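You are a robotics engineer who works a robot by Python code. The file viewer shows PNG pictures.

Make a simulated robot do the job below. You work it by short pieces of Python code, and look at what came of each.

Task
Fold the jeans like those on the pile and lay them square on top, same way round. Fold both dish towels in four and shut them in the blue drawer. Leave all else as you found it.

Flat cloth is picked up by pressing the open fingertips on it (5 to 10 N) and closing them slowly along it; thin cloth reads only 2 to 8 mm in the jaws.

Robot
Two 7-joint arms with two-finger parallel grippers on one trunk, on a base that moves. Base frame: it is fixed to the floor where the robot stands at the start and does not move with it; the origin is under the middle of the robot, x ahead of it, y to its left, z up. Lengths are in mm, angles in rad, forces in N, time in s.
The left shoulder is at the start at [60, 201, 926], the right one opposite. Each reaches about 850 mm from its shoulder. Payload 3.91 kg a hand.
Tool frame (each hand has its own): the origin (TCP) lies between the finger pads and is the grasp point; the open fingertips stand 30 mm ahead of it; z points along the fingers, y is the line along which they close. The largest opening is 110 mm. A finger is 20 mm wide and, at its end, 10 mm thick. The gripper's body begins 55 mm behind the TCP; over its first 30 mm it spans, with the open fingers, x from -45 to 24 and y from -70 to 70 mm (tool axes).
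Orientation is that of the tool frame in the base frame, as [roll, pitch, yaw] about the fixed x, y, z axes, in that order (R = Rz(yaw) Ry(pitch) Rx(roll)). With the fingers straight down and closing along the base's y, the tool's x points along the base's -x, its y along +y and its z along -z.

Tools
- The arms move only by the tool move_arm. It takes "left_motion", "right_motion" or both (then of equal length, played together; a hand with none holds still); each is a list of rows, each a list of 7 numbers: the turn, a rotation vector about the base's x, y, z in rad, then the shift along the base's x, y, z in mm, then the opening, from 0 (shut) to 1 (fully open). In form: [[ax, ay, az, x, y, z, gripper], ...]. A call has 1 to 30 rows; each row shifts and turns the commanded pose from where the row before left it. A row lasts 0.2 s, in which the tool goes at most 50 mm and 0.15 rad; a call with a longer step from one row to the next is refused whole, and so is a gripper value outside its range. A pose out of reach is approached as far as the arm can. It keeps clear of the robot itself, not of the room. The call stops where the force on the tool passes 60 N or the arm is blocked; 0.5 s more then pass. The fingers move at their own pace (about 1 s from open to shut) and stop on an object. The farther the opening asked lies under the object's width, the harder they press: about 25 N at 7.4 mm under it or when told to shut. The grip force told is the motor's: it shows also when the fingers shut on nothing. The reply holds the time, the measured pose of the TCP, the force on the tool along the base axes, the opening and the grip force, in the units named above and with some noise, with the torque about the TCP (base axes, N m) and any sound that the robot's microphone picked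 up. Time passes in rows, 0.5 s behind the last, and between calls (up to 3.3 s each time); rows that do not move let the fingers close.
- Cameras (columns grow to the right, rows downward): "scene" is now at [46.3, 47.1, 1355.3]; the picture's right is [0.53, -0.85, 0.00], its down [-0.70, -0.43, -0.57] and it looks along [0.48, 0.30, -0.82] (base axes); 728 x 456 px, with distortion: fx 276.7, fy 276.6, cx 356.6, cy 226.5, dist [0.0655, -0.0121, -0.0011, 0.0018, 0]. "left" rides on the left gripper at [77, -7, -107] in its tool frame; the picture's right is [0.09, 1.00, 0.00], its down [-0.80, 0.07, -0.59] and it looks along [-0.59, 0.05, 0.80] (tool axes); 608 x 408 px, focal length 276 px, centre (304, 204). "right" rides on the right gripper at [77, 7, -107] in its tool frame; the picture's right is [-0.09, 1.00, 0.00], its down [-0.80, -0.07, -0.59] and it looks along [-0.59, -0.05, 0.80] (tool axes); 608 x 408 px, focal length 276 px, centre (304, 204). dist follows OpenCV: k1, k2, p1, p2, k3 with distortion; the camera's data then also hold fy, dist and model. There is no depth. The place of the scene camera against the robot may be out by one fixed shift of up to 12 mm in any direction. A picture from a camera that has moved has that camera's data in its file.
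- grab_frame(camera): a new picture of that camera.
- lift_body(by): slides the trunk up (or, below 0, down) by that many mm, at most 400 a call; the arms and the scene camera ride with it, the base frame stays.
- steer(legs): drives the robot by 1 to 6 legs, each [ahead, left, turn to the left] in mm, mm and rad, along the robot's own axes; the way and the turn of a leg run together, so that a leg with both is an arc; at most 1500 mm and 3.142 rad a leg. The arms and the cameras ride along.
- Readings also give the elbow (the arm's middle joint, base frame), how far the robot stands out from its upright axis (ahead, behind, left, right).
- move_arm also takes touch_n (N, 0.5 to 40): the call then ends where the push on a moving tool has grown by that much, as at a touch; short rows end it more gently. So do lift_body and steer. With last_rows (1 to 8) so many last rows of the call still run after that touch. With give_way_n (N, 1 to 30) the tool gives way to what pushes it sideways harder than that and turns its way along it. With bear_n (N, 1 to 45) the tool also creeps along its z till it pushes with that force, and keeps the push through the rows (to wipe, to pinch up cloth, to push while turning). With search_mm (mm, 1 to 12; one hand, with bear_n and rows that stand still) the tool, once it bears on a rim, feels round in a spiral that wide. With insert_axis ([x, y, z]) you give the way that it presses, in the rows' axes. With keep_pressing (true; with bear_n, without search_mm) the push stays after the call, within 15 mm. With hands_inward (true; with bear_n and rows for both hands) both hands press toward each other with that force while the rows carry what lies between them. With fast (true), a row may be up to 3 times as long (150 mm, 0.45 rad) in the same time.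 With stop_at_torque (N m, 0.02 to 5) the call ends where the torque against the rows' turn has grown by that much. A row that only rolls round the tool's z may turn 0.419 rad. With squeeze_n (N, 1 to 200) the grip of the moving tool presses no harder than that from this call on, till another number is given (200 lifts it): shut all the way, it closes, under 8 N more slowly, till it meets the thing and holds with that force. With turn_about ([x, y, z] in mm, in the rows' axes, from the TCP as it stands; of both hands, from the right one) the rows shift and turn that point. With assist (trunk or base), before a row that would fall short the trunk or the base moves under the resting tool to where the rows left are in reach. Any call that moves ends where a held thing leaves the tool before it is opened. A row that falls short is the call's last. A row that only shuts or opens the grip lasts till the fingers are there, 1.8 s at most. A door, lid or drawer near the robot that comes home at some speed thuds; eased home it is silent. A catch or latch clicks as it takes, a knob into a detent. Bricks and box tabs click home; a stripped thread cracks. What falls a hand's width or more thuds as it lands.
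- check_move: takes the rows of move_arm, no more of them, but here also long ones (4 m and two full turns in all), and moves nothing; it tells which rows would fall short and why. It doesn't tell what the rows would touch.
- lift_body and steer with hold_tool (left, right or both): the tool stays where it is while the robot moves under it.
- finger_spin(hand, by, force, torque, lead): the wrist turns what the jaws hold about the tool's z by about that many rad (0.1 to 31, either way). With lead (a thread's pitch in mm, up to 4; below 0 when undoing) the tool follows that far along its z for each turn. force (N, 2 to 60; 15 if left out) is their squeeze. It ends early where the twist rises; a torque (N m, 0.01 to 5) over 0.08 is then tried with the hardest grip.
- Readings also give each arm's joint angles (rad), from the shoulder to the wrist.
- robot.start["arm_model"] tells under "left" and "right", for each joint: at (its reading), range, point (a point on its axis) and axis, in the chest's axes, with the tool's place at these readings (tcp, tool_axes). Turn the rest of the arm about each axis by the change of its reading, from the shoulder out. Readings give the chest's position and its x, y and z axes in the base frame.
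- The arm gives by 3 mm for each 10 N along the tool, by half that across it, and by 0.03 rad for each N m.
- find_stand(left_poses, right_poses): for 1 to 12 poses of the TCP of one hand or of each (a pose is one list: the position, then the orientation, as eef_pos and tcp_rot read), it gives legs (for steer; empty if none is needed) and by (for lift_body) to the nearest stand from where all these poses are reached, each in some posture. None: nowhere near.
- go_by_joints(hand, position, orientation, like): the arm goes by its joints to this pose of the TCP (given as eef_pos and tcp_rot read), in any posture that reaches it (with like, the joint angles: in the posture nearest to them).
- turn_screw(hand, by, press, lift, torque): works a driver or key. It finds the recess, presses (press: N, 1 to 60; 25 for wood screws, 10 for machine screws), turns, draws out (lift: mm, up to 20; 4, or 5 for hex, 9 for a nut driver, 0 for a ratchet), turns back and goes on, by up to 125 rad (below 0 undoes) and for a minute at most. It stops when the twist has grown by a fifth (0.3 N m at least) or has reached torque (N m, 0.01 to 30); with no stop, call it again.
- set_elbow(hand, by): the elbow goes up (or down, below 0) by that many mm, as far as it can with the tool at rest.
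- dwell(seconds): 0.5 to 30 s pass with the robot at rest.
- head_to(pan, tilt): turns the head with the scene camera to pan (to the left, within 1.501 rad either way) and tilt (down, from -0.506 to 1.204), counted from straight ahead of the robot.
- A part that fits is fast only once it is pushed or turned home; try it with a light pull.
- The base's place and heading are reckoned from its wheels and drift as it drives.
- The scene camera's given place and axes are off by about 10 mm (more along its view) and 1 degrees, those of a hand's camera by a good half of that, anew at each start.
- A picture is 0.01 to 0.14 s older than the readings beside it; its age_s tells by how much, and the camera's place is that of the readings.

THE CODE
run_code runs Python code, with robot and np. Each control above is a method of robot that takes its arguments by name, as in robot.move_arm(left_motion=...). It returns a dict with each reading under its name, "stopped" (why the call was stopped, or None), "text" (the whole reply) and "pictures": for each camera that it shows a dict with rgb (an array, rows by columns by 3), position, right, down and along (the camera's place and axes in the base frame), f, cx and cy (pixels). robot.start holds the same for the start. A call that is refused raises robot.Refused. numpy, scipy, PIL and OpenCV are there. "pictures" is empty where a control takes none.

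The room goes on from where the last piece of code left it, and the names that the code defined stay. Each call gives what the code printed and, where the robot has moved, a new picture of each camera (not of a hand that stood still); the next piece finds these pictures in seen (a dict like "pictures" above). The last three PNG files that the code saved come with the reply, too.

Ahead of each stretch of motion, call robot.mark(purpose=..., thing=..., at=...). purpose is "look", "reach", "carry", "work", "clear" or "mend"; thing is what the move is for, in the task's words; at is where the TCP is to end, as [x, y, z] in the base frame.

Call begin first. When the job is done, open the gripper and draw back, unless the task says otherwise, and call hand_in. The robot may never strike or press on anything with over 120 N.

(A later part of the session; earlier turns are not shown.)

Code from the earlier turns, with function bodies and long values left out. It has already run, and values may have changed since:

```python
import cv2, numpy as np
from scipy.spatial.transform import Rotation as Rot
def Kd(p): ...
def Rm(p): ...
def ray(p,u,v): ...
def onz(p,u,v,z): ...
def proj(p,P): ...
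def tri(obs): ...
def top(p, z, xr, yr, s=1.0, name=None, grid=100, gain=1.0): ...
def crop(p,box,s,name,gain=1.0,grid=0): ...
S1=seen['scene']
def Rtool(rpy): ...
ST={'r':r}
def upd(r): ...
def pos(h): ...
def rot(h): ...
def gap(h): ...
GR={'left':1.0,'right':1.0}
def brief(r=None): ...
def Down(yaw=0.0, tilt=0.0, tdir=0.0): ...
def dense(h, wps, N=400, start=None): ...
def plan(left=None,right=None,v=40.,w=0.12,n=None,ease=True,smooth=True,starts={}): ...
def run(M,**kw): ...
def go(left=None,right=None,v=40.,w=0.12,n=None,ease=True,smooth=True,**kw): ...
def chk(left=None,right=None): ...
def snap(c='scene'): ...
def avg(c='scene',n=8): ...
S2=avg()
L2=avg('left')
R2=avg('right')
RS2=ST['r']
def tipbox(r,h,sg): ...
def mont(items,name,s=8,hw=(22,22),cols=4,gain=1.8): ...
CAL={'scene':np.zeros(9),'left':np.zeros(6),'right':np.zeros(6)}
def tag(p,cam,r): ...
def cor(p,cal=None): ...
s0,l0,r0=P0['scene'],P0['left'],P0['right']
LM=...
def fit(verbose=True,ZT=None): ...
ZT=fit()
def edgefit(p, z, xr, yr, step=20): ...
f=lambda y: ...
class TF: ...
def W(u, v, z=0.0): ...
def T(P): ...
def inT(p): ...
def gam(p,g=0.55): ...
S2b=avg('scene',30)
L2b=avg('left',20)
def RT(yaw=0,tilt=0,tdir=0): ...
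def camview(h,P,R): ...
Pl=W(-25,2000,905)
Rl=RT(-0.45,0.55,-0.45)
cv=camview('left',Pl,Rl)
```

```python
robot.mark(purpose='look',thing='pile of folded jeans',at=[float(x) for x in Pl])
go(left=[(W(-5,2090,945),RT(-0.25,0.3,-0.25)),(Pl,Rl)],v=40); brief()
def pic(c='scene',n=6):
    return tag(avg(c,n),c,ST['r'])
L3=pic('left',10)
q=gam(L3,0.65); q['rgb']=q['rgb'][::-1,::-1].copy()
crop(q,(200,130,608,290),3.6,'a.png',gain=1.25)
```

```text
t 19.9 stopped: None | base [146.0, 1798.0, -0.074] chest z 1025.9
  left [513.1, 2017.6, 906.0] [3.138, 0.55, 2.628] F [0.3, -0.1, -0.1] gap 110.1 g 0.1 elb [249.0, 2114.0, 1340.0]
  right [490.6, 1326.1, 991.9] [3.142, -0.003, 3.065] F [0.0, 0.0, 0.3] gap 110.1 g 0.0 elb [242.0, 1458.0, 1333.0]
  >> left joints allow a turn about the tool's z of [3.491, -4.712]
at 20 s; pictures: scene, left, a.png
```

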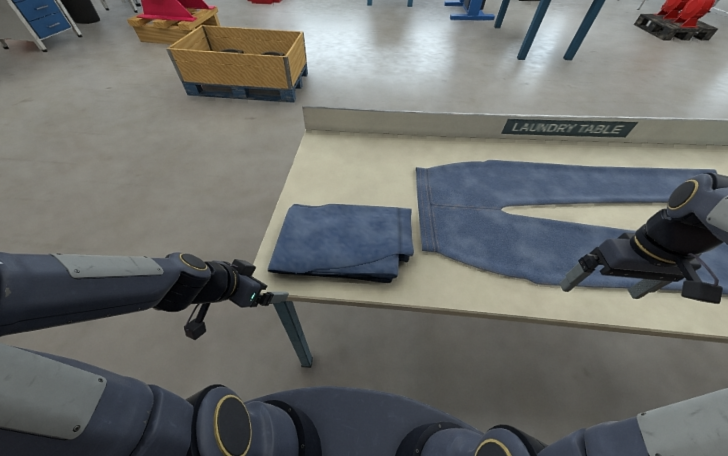

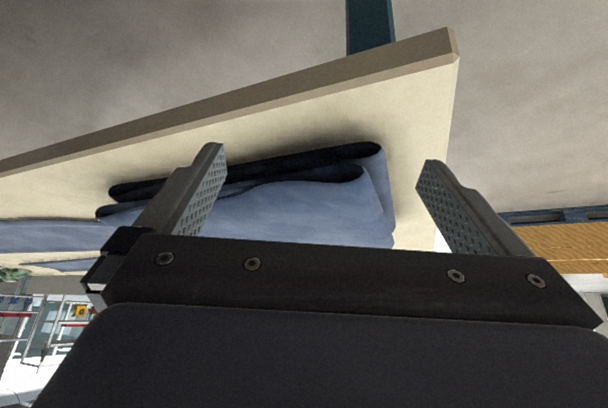

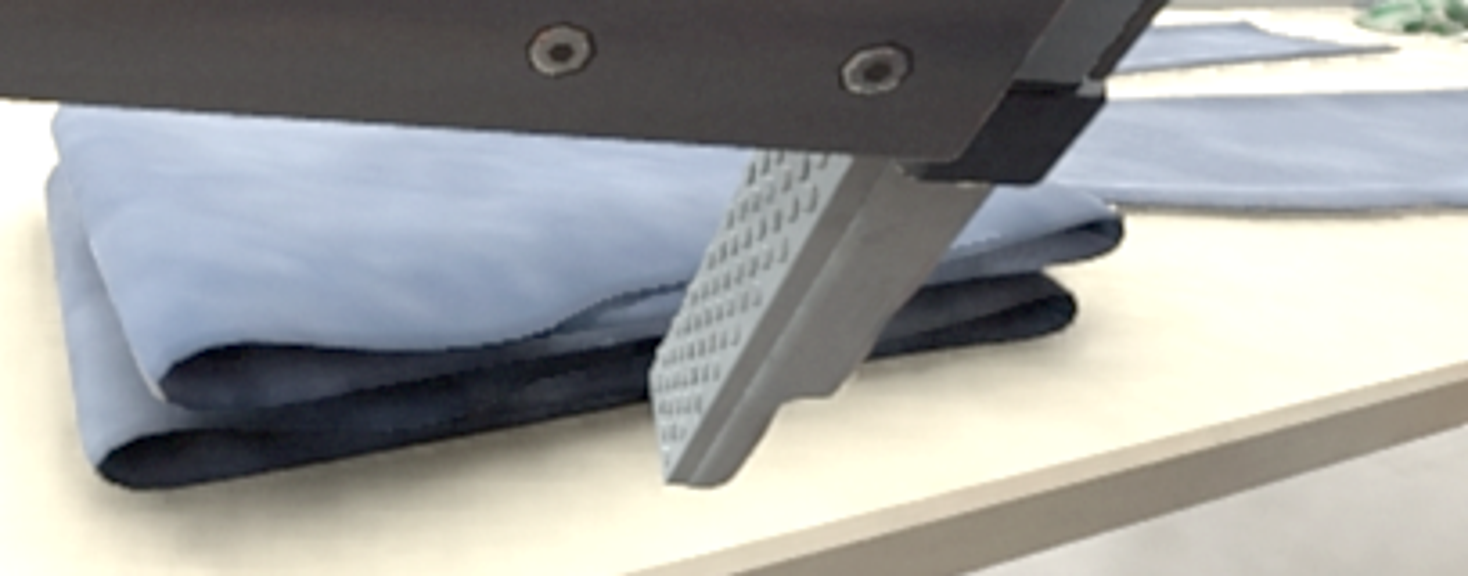

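```python
AM=robot.start['arm_model']
def rod(a,t):
    K=np.array([[0,-a[2],a[1]],[a[2],0,-a[0]],[-a[1],a[0],0]]); return np.eye(3)+np.sin(t)*K+(1-np.cos(t))*K@K
def fk(h,q,full=False):
    m=AM[h]; R=np.eye(3); t=np.zeros(3); pts=[]; axs=[]
    for i in range(7):
        a=np.array(m['axis'][i]); a=a/np.linalg.norm(a); p=np.array(m['point'][i])
        pts.append(R@p+t); axs.append(R@a)
        Ri=rod(a,q[i]-m['at'][i]); t=t+R@(p-Ri@p); R=R@Ri
    P=R@np.array(m['tcp'])+t; Rt=R@np.array(m['tool_axes']).T
    return (P,Rt,np.array(pts),np.array(axs)) if full else (P,Rt)
def ik(h,P,R,q0=None,it=80):
    m=AM[h]; lim=np.array(m['range']); q=np.array(m['at'] if q0 is None else q0,float)
    for k in range(it):
        p,Rt,pts,axs=fk(h,q,True)
        e=np.r_[(P-p)/200,Rot.from_matrix(R@Rt.T).as_rotvec()]
        if np.linalg.norm(e)<2e-3: break
        J=np.r_[np.cross(axs,p-pts).T/200,axs.T]
        dq=J.T@np.linalg.solve(J@J.T+0.004*np.eye(6),e); dq*=min(1,0.3/np.abs(dq).max())
        q=np.clip(q+dq,lim[:,0]+.03,lim[:,1]-.03)
        q[3]=max(q[3],0.25)
    return q,np.linalg.norm(e[:3])*200,np.linalg.norm(e[3:])
rr=ST['r']
for h in ('left','right'):
    p,Rt=fk(h,rr[h+'_joint angles']); print(np.array(rr['chest position'])+np.array(rr['chest axes']).T@p, rr[h+'_eef_pos'])
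c=cor(S2)
for z in (780,820,850,880):
    print(z,[np.round(T(onz(c,u,v,z))-T([145.9,1797.9,0]),0) for u,v in [(335,387),(270,394),(400,397),(450,417)]])
print(tri([(cor(L3),381,149),(cor(S2),274,273)]),tri([(cor(L3),363,170),(cor(S2),267.7,270)]),tri([(cor(L3),96,214),(cor(S2),397,275)]))
for X in [tri([(cor(L3),363,170),(cor(S2),267.7,270)])[0],tri([(cor(L3),96,214),(cor(S2),397,275)])[0],tri([(cor(L3),109,192),(cor(S2),391,280)])[0]]: print(T(X))
def wristd(h,base,cz,P,R): # table frame
    w=np.array(P)-205*R.as_matrix()[:,2]; s=np.array([base[0]+58,base[1]+(201 if h=='left' else -201),cz]); return np.linalg.norm(w-s)
for bu in (-230,-200):
  for cz in (950,1000,1050):
    print(bu,cz,[[round(wristd('left',(bu,1100),cz,P,Down(td,t,td))) for t in (0.3,0.5,0.7,0.9)] for P,td in [((535,1560,835),0.3),((580,1500,835),0.25),((590,1450,835),0.2)]])
```

```text
[ 511.852 2016.955  907.271] [513.1, 2017.6, 906.0]
[ 489.238 1324.837  992.459] [490.6, 1326.1, 991.9]
780 [array([192.,  51., 780.]), array([168., 186., 780.]), array([186., -88., 780.]), array([ 162., -186.,  780.])]
820 [array([184.,  48., 820.]), array([162., 175., 820.]), array([179., -83., 820.]), array([ 156., -176.,  820.])]
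850 [array([178.,  46., 850.]), array([158., 167., 850.]), array([173., -79., 850.]), array([ 152., -168.,  850.])]
880 [array([173.,  43., 880.]), array([153., 158., 880.]), array([168., -75., 880.]), array([ 147., -159.,  880.])]
(array([ 597.33 , 2023.685,  823.684]), [9.23129655842603, 9.23129655842575]) (array([ 577.279, 2020.408,  859.151]), [0.20647377179312124, 0.20647377179287574]) (array([ 575.339, 1694.718,  855.449]), [1.4394326511195996, 1.439432651119626])
[  38.526 2006.569  859.151]
[  56.606 1681.376  855.449]
[  56.134 1693.548  828.373]
-230 950 [[697, 658, 622, 593], [722, 683, 647, 617], [720, 681, 646, 616]]
-230 1000 [[693, 655, 621, 594], [718, 680, 646, 618], [717, 678, 644, 617]]
-230 1050 [[693, 656, 624, 599], [718, 681, 648, 623], [716, 679, 647, 622]]
-200 950 [[669, 630, 595, 565], [693, 654, 618, 589], [691, 652, 616, 587]]
-200 1000 [[665, 627, 593, 566], [689, 651, 617, 590], [687, 649, 615, 588]]
-200 1050 [[665, 628, 596, 571], [689, 652, 620, 595], [687, 650, 618, 593]]
at 20 s; pictures: none, as the robot has not moved
```

```python
def baseT():
    b=ST['r']['robot x, y, heading']; return T([b[0],b[1],0]), b[2]-TF.a
def heading():
    a=np.array(ST['r']['chest axes'][0]); return np.arctan2(a[1],a[0])
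def drive_to(u,v,dh=0.,**kw):
    b=ST['r']['robot x, y, heading']; h0=heading(); turn=TF.a+dh-h0
    d=Rot.from_euler('z',-(h0+turn/2)).apply(W(u,v)-[b[0],b[1],0])
    return upd(robot.steer(legs=[[float(d[0]),float(d[1]),float(turn)]],**kw))
def mark(p,t,at=None):
    if at is None: robot.mark(purpose=p,thing=t)
    else: robot.mark(purpose=p,thing=t,at=[float(round(x,1)) for x in at])
b,_=baseT()
mark('reach','jeans, far leg',W(540,1560,860))
go(left=[(W(20,2080,975),RT(-0.25,0.55,-0.25),0.8),(W(b[0]+540,b[1]+480,1010),RT(0,0.55,0),0.55)],
   right=[(W(b[0]+450,b[1]-440,1000),RT(0,0.25,0),0.8),(W(b[0]+540,b[1]-440,1010),RT(0,0.55,0),0.55)],v=42)
brief()
drive_to(-255,1065); brief(); print(baseT())
upd(robot.head_to(pan=0.0,tilt=0.95))
S4=pic(); top(inT(S4),ZT+5,(-150,800),(400,1800),1.0,'a.png',gain=1.2)
print(edgefit(cor(S4),ZT,lambda y:414+.0615*y,(500,1700)))
```

```text
t 22.9 stopped: None | base [146.0, 1798.0, -0.074] chest z 1025.8
  left [714.0, 2243.7, 1009.4] [3.142, 0.552, 3.082] F [0.5, -0.1, 0.1] gap 60.0 g 0.0 elb [336.0, 2146.0, 1304.0]
  right [657.7, 1325.7, 1010.0] [-3.138, 0.552, 3.082] F [0.1, 0.0, 0.0] gap 59.4 g 0.1 elb [287.0, 1443.0, 1315.0]
  >> left joints allow a turn about the tool's z of [2.967, -4.189]
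  >> right joints allow a turn about the tool's z of [4.189, -3.142]
t 26.7 stopped: None | base [219.3, 1096.6, -0.073] chest z 1025.8
  left [780.4, 1547.5, 1010.0] [3.14, 0.551, 3.091] F [0.2, -0.4, 0.0] gap 60.0 g 0.0 elb [403.0, 1448.0, 1304.0]
  right [732.6, 628.9, 1009.6] [-3.14, 0.552, 3.091] F [-0.2, -0.1, -0.2] gap 59.4 g 0.1 elb [361.0, 744.0, 1315.0]
(array([-261.998, 1062.506,    0.   ]), -0.011499999999999996)
(array([  0.059, 409.224]), np.int64(53), np.float64(0.3540446738592554))
at 28 s; pictures: scene, right, left, a.png
```

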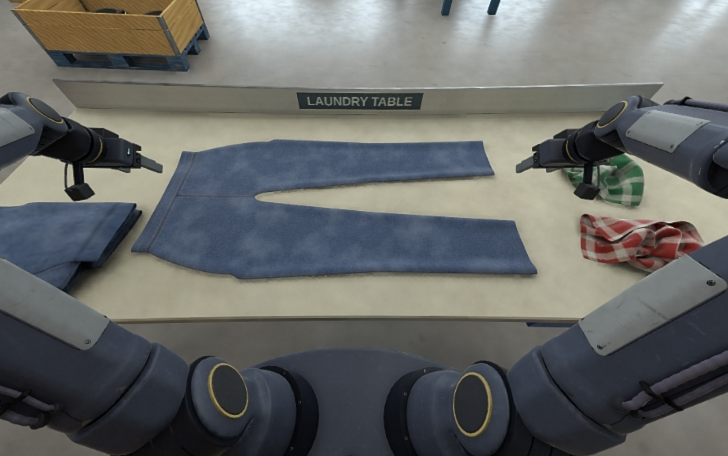

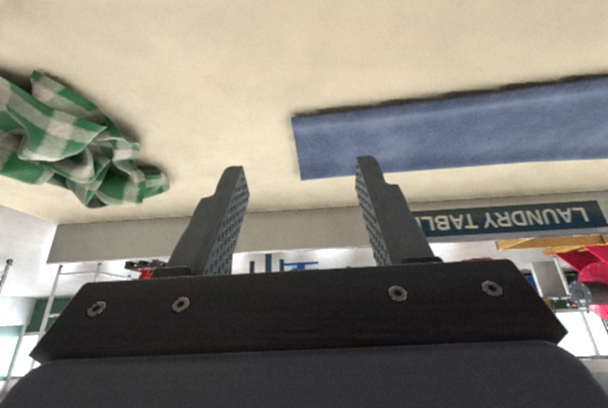

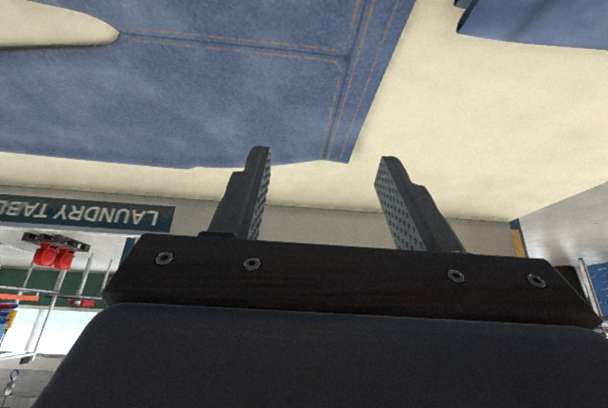

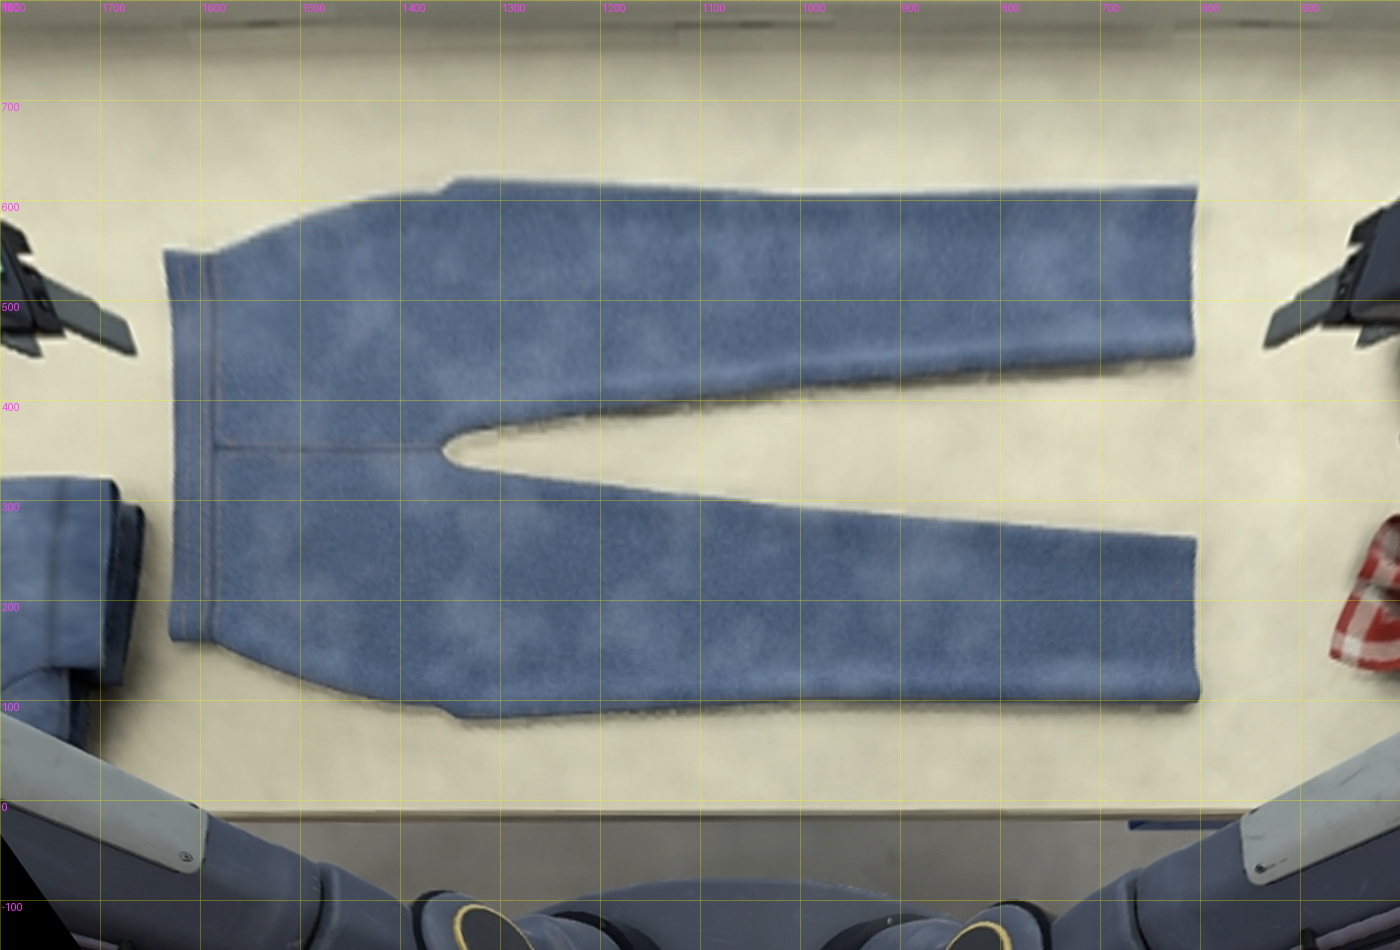

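```python
RS4=ST['r']; L4=pic('left'); R4=pic('right')
print(heading(),ST['r']['robot x, y, heading'])
def setTF(p,yr):
    c,n,sd=edgefit(cor(p),ZT,lambda y:TF.o[0]-np.tan(TF.a)*(y-TF.o[1]),yr)
    TF.a=-np.arctan(c[0]); TF.o=np.array([np.polyval(c,20.),20.,0]); print('TF',TF.a,TF.o,n,sd)
setTF(S4,(500,1700))
mont([(S4,483,141),(R4,301,179),(S4,494,175),(R4,292,118),(S4,182,151),(L4,348,162),(S4,255,198),(L4,119,35)],'a.png',s=9,hw=(18,18),gain=1.5)
```

```text
-0.06785197966433043 [219.3, 1097.0, -0.073]
TF -0.059146065409357004 [410.467  20.      0.   ] 53 0.34301021560362294
at 28 s; pictures: a.png
```

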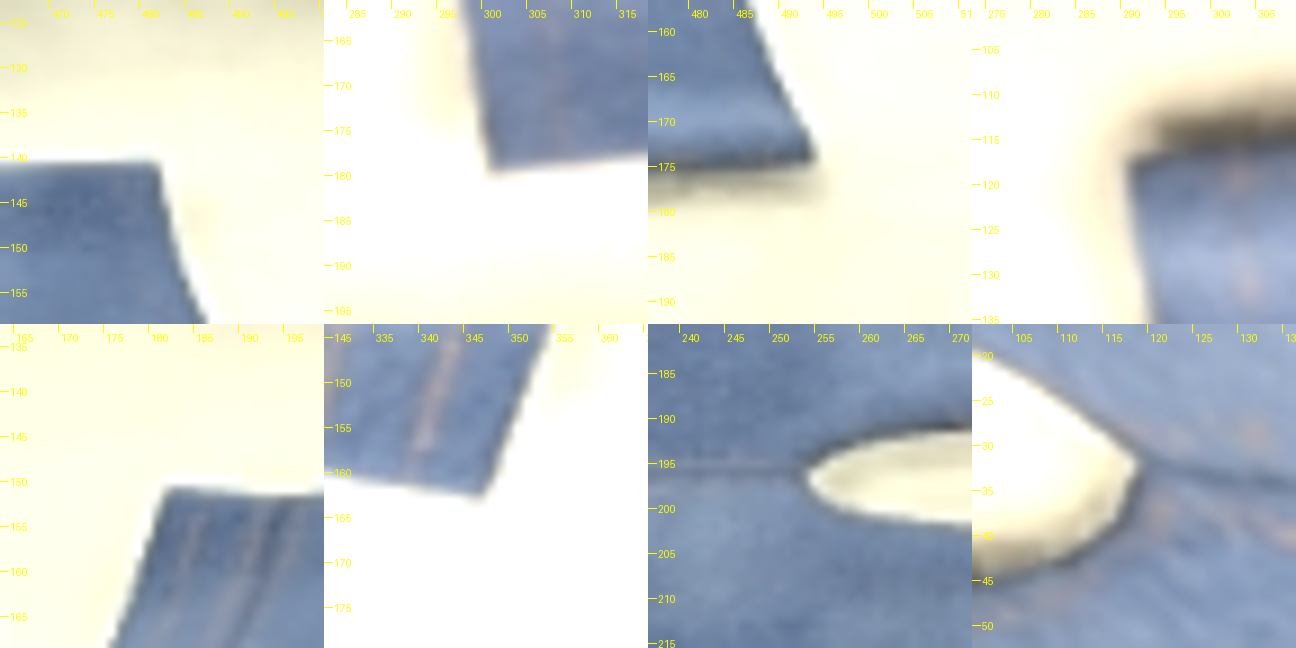

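```python
LM['hFO']=(None,[(S4,482.3,140.4),(R4,301,179.7)]); LM['hFI']=(None,[(S4,494.5,174.8),(R4,290.7,117.2)])
LM['wF']=(None,[(S4,182,150.4),(L4,347.3,162.7)]); LM['cr']=(None,[(S4,254,196.5),(L4,119.3,32)])
LM['pNL']=(None,[(S2,267.7,269.6),(L2,61,64.7),(L3,363,170)])
ZT=fit(False); print(ZT,CAL)
setTF(S4,(500,1700))
for n in ('hFO','hFI','wF','cr'):
    X,e=tri([(cor(p),u,v) for p,u,v in LM[n][1]]); print(n,T(X),e)
print(baseT())
top(inT(S4),ZT+10,(50,700),(550,1700),1.25,'a.png',gain=1.3,grid=50)
```

```text
811.500006067436 {'scene': array([-0.008,  0.006, -0.007,  2.418,  8.367, -8.969,  4.371, -2.78 , -2.755]), 'left': array([  0.001,  -0.003,  -0.   , -10.495,   3.474,   0.814]), 'right': array([-0.   ,  0.006, -0.001,  1.608, -4.199,  5.881])}
TF -0.05920030176379879 [410.343  20.      0.   ] 53 0.3886156541889728
hFO [595.203 614.586 835.998] [0.14928443838416255, 0.1492844383837771]
hFI [439.119 613.174 828.149] [1.2736550098772181, 1.2736550098773314]
wF [ 540.143 1620.899  831.33 ] [0.5804929109969323, 0.580492910996811]
cr [ 355.817 1356.402  819.545] [1.204761451702964, 1.204761451702643]
(array([-254.43, 1063.81,    0.  ]), np.float64(-0.013799698236201204))
at 28 s; pictures: a.png
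```

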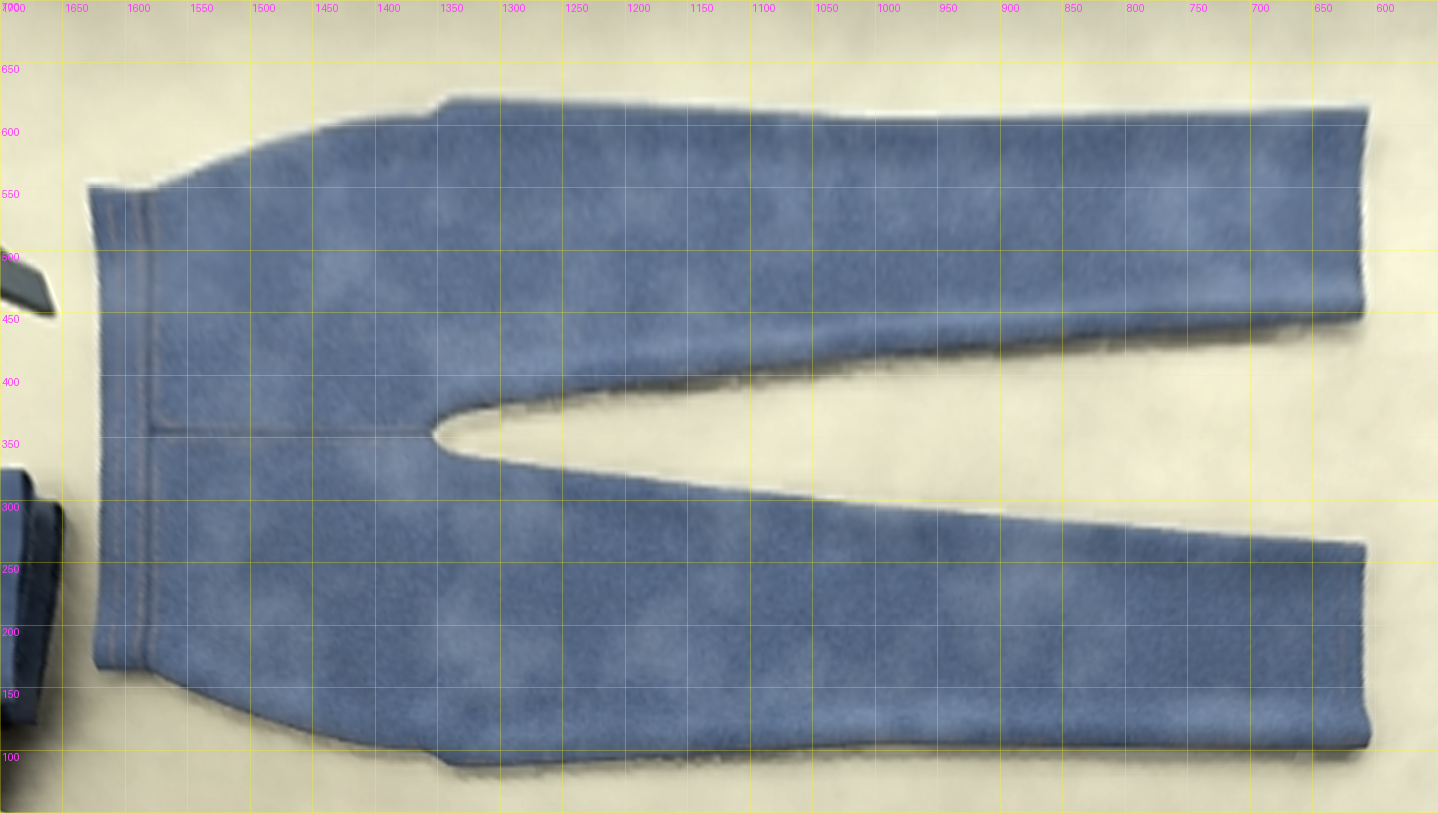

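```python
def lowtip(R): # offset from TCP to the lowest fingertip edge
    M=R.as_matrix(); x=M[:,0]; return 30*M[:,2]+(10*x*(-np.sign(x[2])) if abs(x[2])>0.05 else 0)
def at_tip(u,v,z,R): return W(u,v,z)-lowtip(R)
mark('reach','jeans, far leg',W(515,1583,865))
upd(robot.steer(legs=[[41,0,0]])); print(baseT())
Rl=RT(0,0.7,0); Rr=RT(0,0.7,0)
gl=at_tip(522,1583,ZT+30,Rl); gr=at_tip(572,652,ZT+32,Rr)
chk(left=[(gl,Rl),(gl-[0,0,28],Rl)],right=[(gr,Rr),(gr-[0,0,28],Rr)])
```

```text
(array([-214.151, 1061.99 ,    0.   ]), np.float64(-0.0047996982362012094))
every row is in reach
at 29 s; pictures: scene, right, left
```

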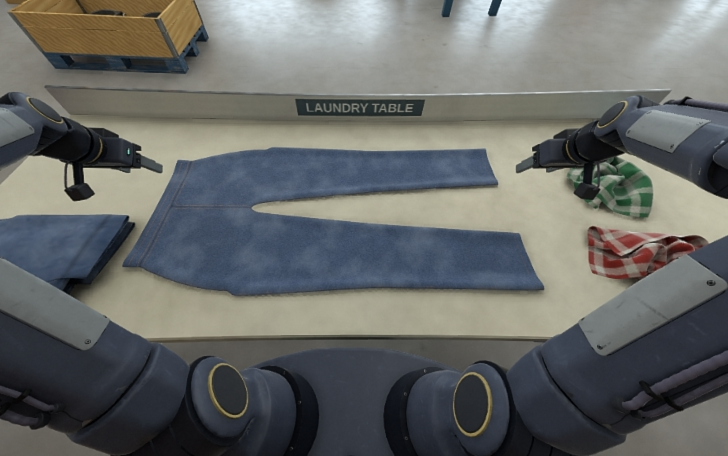

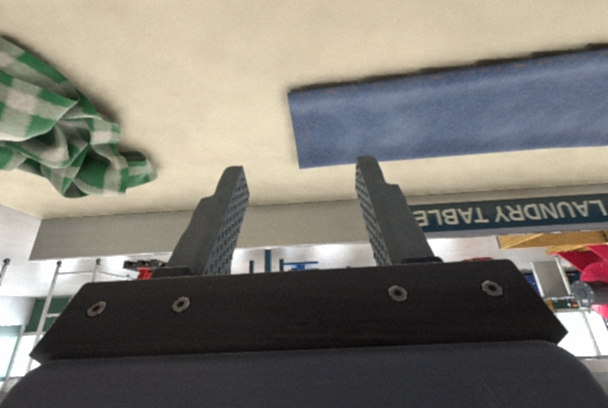

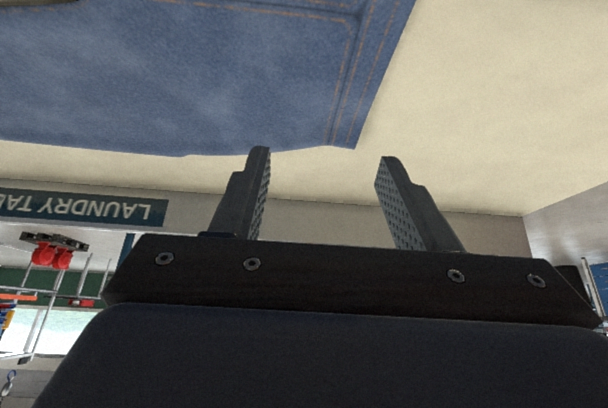

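```python
go(left=[(gl+[-35,0,45],Rl,0.55),(gl,Rl,0.55)],right=[(gr+[-35,0,45],Rr,0.55),(gr,Rr,0.55)],v=38); brief()
S5=pic(); L5=pic('left'); R5=pic('right')
def flip(p,name,box=(0,0,608,408),s=2,g=0.75):
    q=gam(p,g); q['rgb']=q['rgb'][::-1,::-1].copy(); return crop(q,box,s,name,gain=1.1)
top(inT(L5),ZT+18,(400,650),(1450,1700),3,'a.png',grid=50,gain=1.3)
top(inT(R5),ZT+20,(420,670),(520,770),3,'b.png',grid=50,gain=1.3)
print(T(pos('left')+lowtip(rot('left'))),T(pos('right')+lowtip(rot('right'))))
```

```text
t 32.1 stopped: None | base [259.4, 1092.8, -0.064] chest z 1025.8
  left [1013.8, 1569.9, 871.2] [-3.14, 0.7, 3.086] F [0.1, -0.1, -0.2] gap 60.0 g 0.0 elb [601.0, 1470.0, 1123.0]
  right [1008.6, 638.0, 872.5] [-3.14, 0.696, 3.084] F [0.2, -0.1, 0.1] gap 59.4 g 0.0 elb [592.0, 739.0, 1126.0]
  >> left joints allow a turn about the tool's z of [2.618, -4.014]
  >> right joints allow a turn about the tool's z of [3.665, -2.793]
[ 522.377 1582.883  841.813] [572.205 652.284 843.066]
at 32 s; pictures: scene, right, left, a.png, b.png
```

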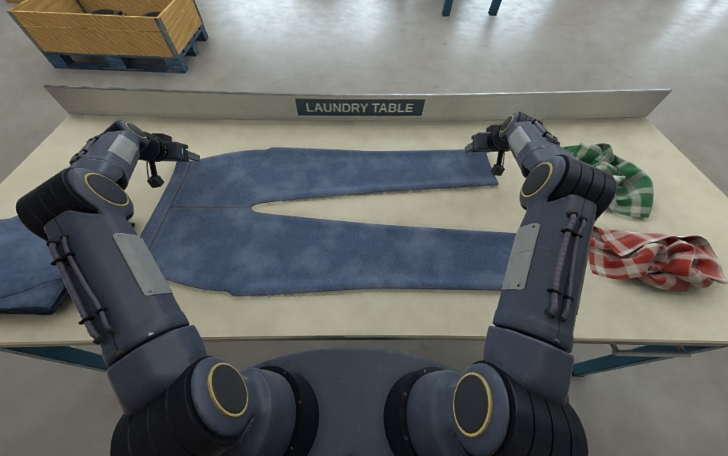

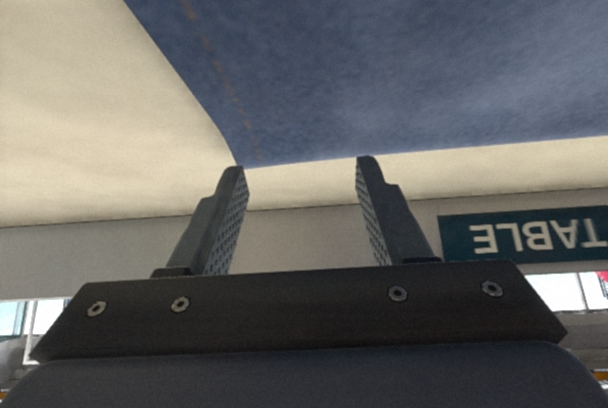

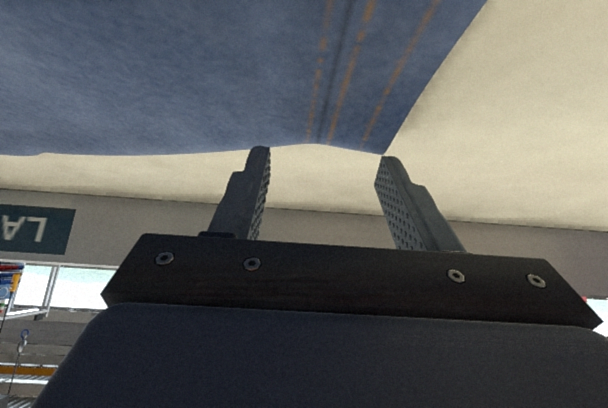

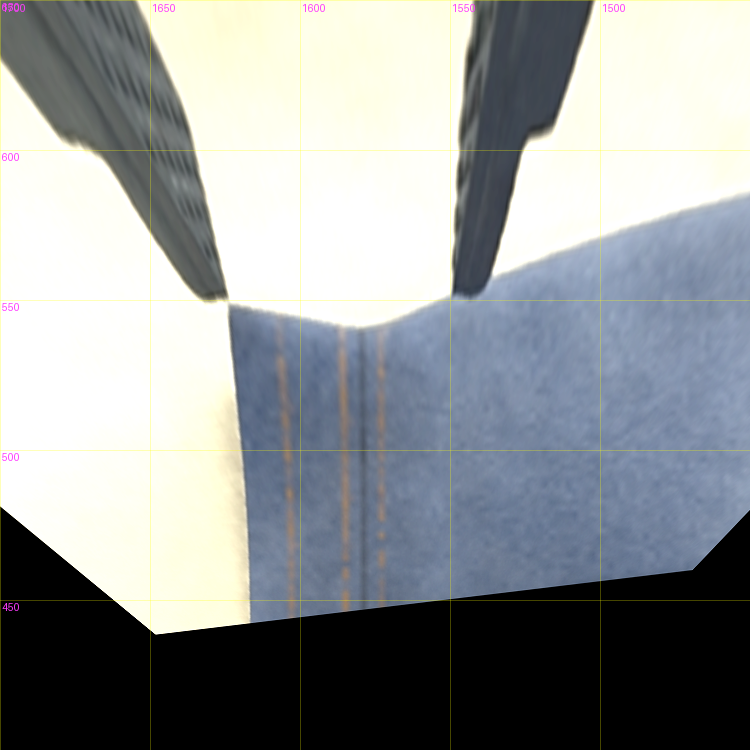

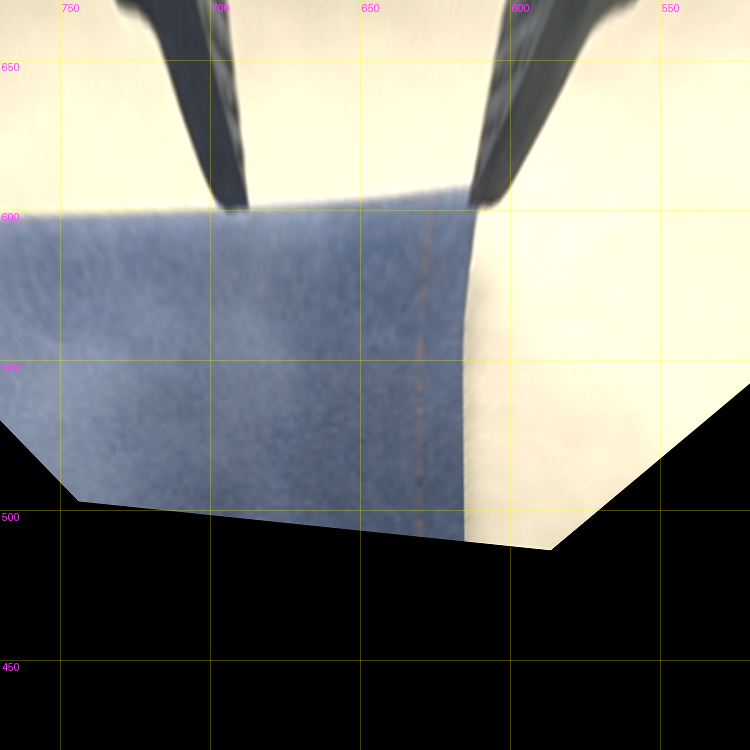

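```python
mark('reach','jeans, far leg',at_tip(522,1575,ZT+3,Rl))
go(left=[(at_tip(521,1576,ZT+16,Rl),),(at_tip(521,1575,ZT-3,Rl),)],right=[(at_tip(572,659,ZT+16,Rr),),(at_tip(572,660,ZT-3,Rr),)],n=8,ease=False,touch_n=4)
brief()
def tips(): 
    for h in ('left','right'): print(h,'tip',T(pos(h)+lowtip(rot(h))),'gap',gap(h),'F',ST['r'][h+'_ft_force'])
tips()
```

```text
t 34.0 stopped: stopped in row 7 (left hand): the force on the tool changed by as much as was asked; the commanded pose now lies on the row's line, as far along as the tool got | base [259.4, 1092.8, -0.064] chest z 1025.8
  left [1011.9, 1562.5, 852.7] [-3.142, 0.702, 3.084] F [0.0, 0.2, 1.6] gap 60.0 g 0.3 elb [602.0, 1470.0, 1120.0]
  right [1008.8, 644.6, 852.4] [-3.14, 0.698, 3.084] F [0.0, 0.2, 1.3] gap 59.4 g 0.0 elb [595.0, 740.0, 1119.0]
  >> left joints allow a turn about the tool's z of [2.618, -4.014]
  >> right joints allow a turn about the tool's z of [3.84, -2.793]
  >> stopped in row 7 (left hand) the force on the tool changed by as much as was asked; the commanded pose now lies on the row's line, as far along as the tool got
left tip [ 520.977 1575.42   823.336] gap 60.0 F [0.0, 0.2, 1.6]
right tip [572.073 658.885 822.989] gap 59.4 F [0.0, 0.2, 1.3]
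at 34 s; pictures: scene, right, left
```

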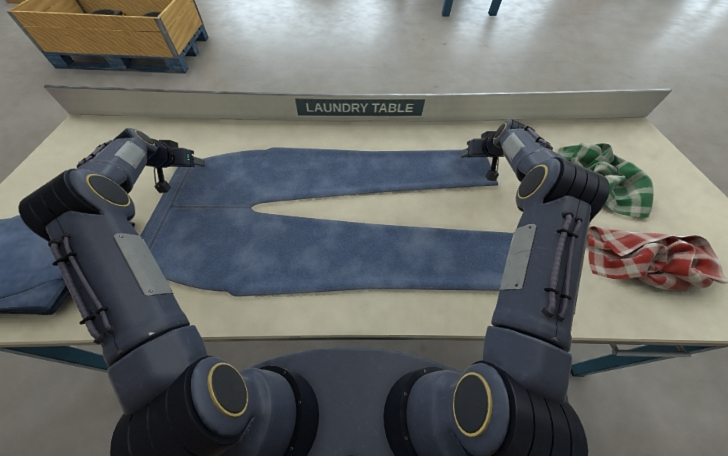

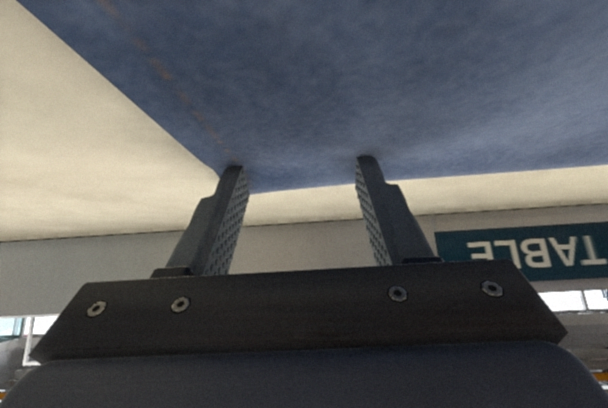

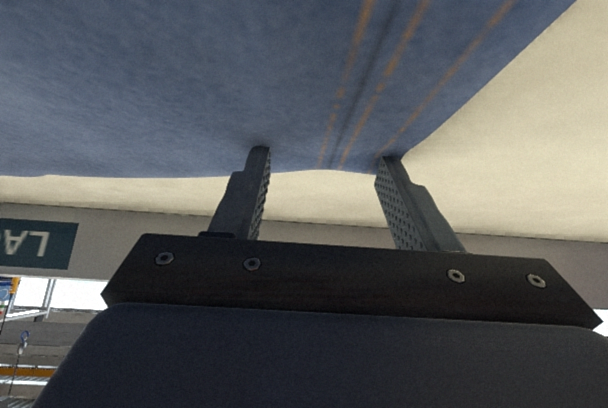

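```python
def pinch(shifts,n=9,bear=7,pre=3,post=2,axis=[0,0,-1]):
    M={}
    for h,s in shifts.items():
        g0=GR[h]; s=np.array(s,float); rows=[[0,0,0,0,0,0,g0]]*pre
        for k in range(n): rows=rows+[[0,0,0,*map(float,s/n),float(g0*(1-(k+1)/n))]]
        M[h+'_motion']=rows+[[0,0,0,0,0,0,0.]]*post
    kw={} if axis is None else {'insert_axis':axis}
    return run(M,bear_n=bear,**kw)
def V(u,v,z=0.): return Rot.from_euler('z',TF.a).apply([u,v,z])
mark('work','jeans, far leg',pos('left')+V(0,-22))
try:
    pinch({'left':V(0,-22),'right':V(0,22)})
except robot.Refused as e: print('refused',e)
brief(); tips()
```

```text
t 37.2 stopped: None | base [259.4, 1092.8, -0.064] chest z 1025.9
  left [1010.3, 1542.1, 852.2] [3.138, 0.707, 3.08] F [-0.5, 1.3, 6.5] gap 8.2 g 8.9 elb [602.0, 1464.0, 1132.0]
  right [1009.7, 665.8, 851.6] [-3.135, 0.707, 3.084] F [0.3, -1.4, 7.5] gap 11.0 g 23.2 elb [597.0, 751.0, 1128.0]
  >> left_mean force [-0.47, 1.48, 6.59]
  >> right_mean force [0.09, -1.56, 7.24]
  >> left joints allow a turn about the tool's z of [2.618, -4.014]
  >> right joints allow a turn about the tool's z of [3.84, -2.967]
left tip [ 520.734 1555.01   822.895] gap 8.2 F [-0.5, 1.3, 6.5]
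right tip [571.981 679.951 822.296] gap 11.0 F [0.3, -1.4, 7.5]
at 37 s; pictures: scene, right, left
```

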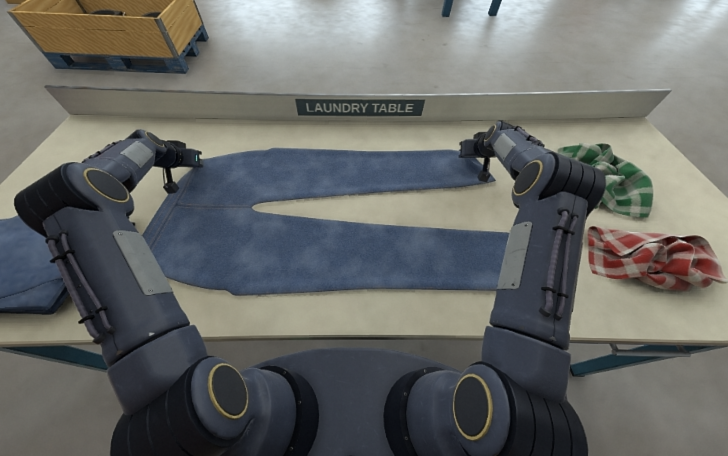

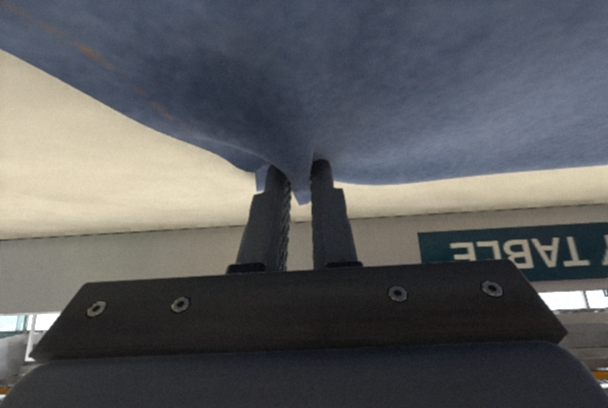

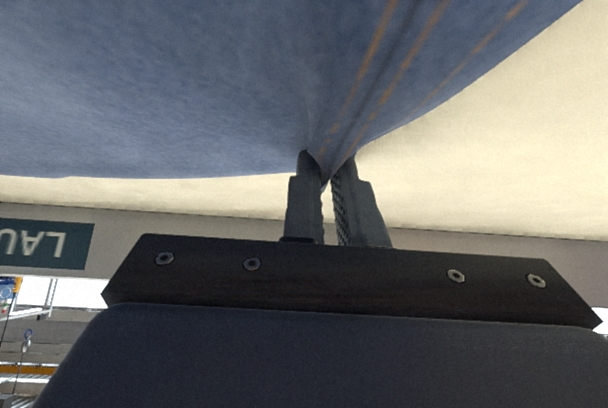

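```python
def tipT(h): return T(pos(h)+lowtip(rot(h)))
tl=tipT('left'); tr=tipT('right')
Lw=[];Rw=[]
for th,hl,hr in [(15,42,45),(35,92,98),(60,135,135),(90,152,140),(115,140,125),(135,110,98)]:
    c=np.cos(np.radians(th)); k=min(1,th/35)
    Lw.append((at_tip(352+169*c,tl[1]+3*k,823+hl,Rl),Rl,0.)); Rw.append((at_tip(352+220*c,tr[1]-3*k,823+hr,Rr),Rr,0.))
mark('work','jeans, fold leg on leg',at_tip(183,1555,840,Rl))
go(left=Lw,right=Rw,v=28); brief(); tips()
```

```text
t 41.6 stopped: None | base [259.4, 1092.8, -0.064] chest z 1025.8
  left [722.7, 1559.9, 957.9] [-3.136, 0.693, 3.082] F [0.2, -3.0, -1.5] gap 7.7 g 7.6 elb [379.0, 1457.0, 1316.0]
  right [634.1, 686.0, 946.6] [3.131, 0.695, 3.075] F [0.9, 2.4, -0.9] gap 11.0 g 23.4 elb [307.0, 760.0, 1339.0]
  >> left joints allow a turn about the tool's z of [2.967, -4.538]
  >> right joints allow a turn about the tool's z of [4.538, -1.571]
left tip [ 232.172 1555.511  928.432] gap 7.7 F [0.2, -3.0, -1.5]
right tip [195.493 678.305 917.156] gap 11.0 F [0.9, 2.4, -0.9]
at 42 s; pictures: scene, right, left
```

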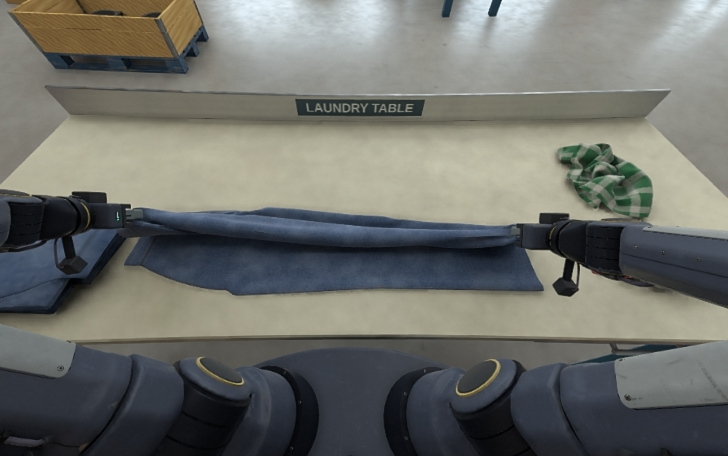

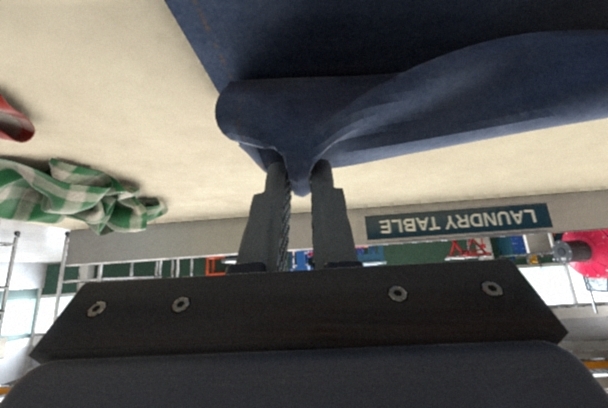

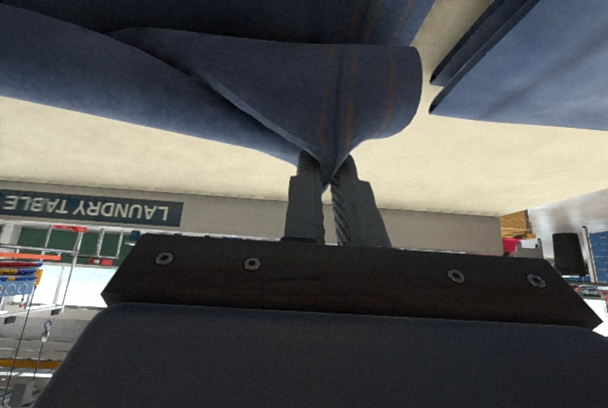

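```python
S6=pic(); L6=pic('left'); R6=pic('right')
crop(gam(S6,0.7),(110,180,560,310),3.2,'a.png',gain=1.2,grid=20)
flip(L6,'b.png',box=(0,180,608,408),s=2.3,g=0.55); flip(R6,'c.png',box=(0,180,608,408),s=2.3,g=0.55)
```

```text
at 42 s; pictures: a.png, b.png, c.png
```

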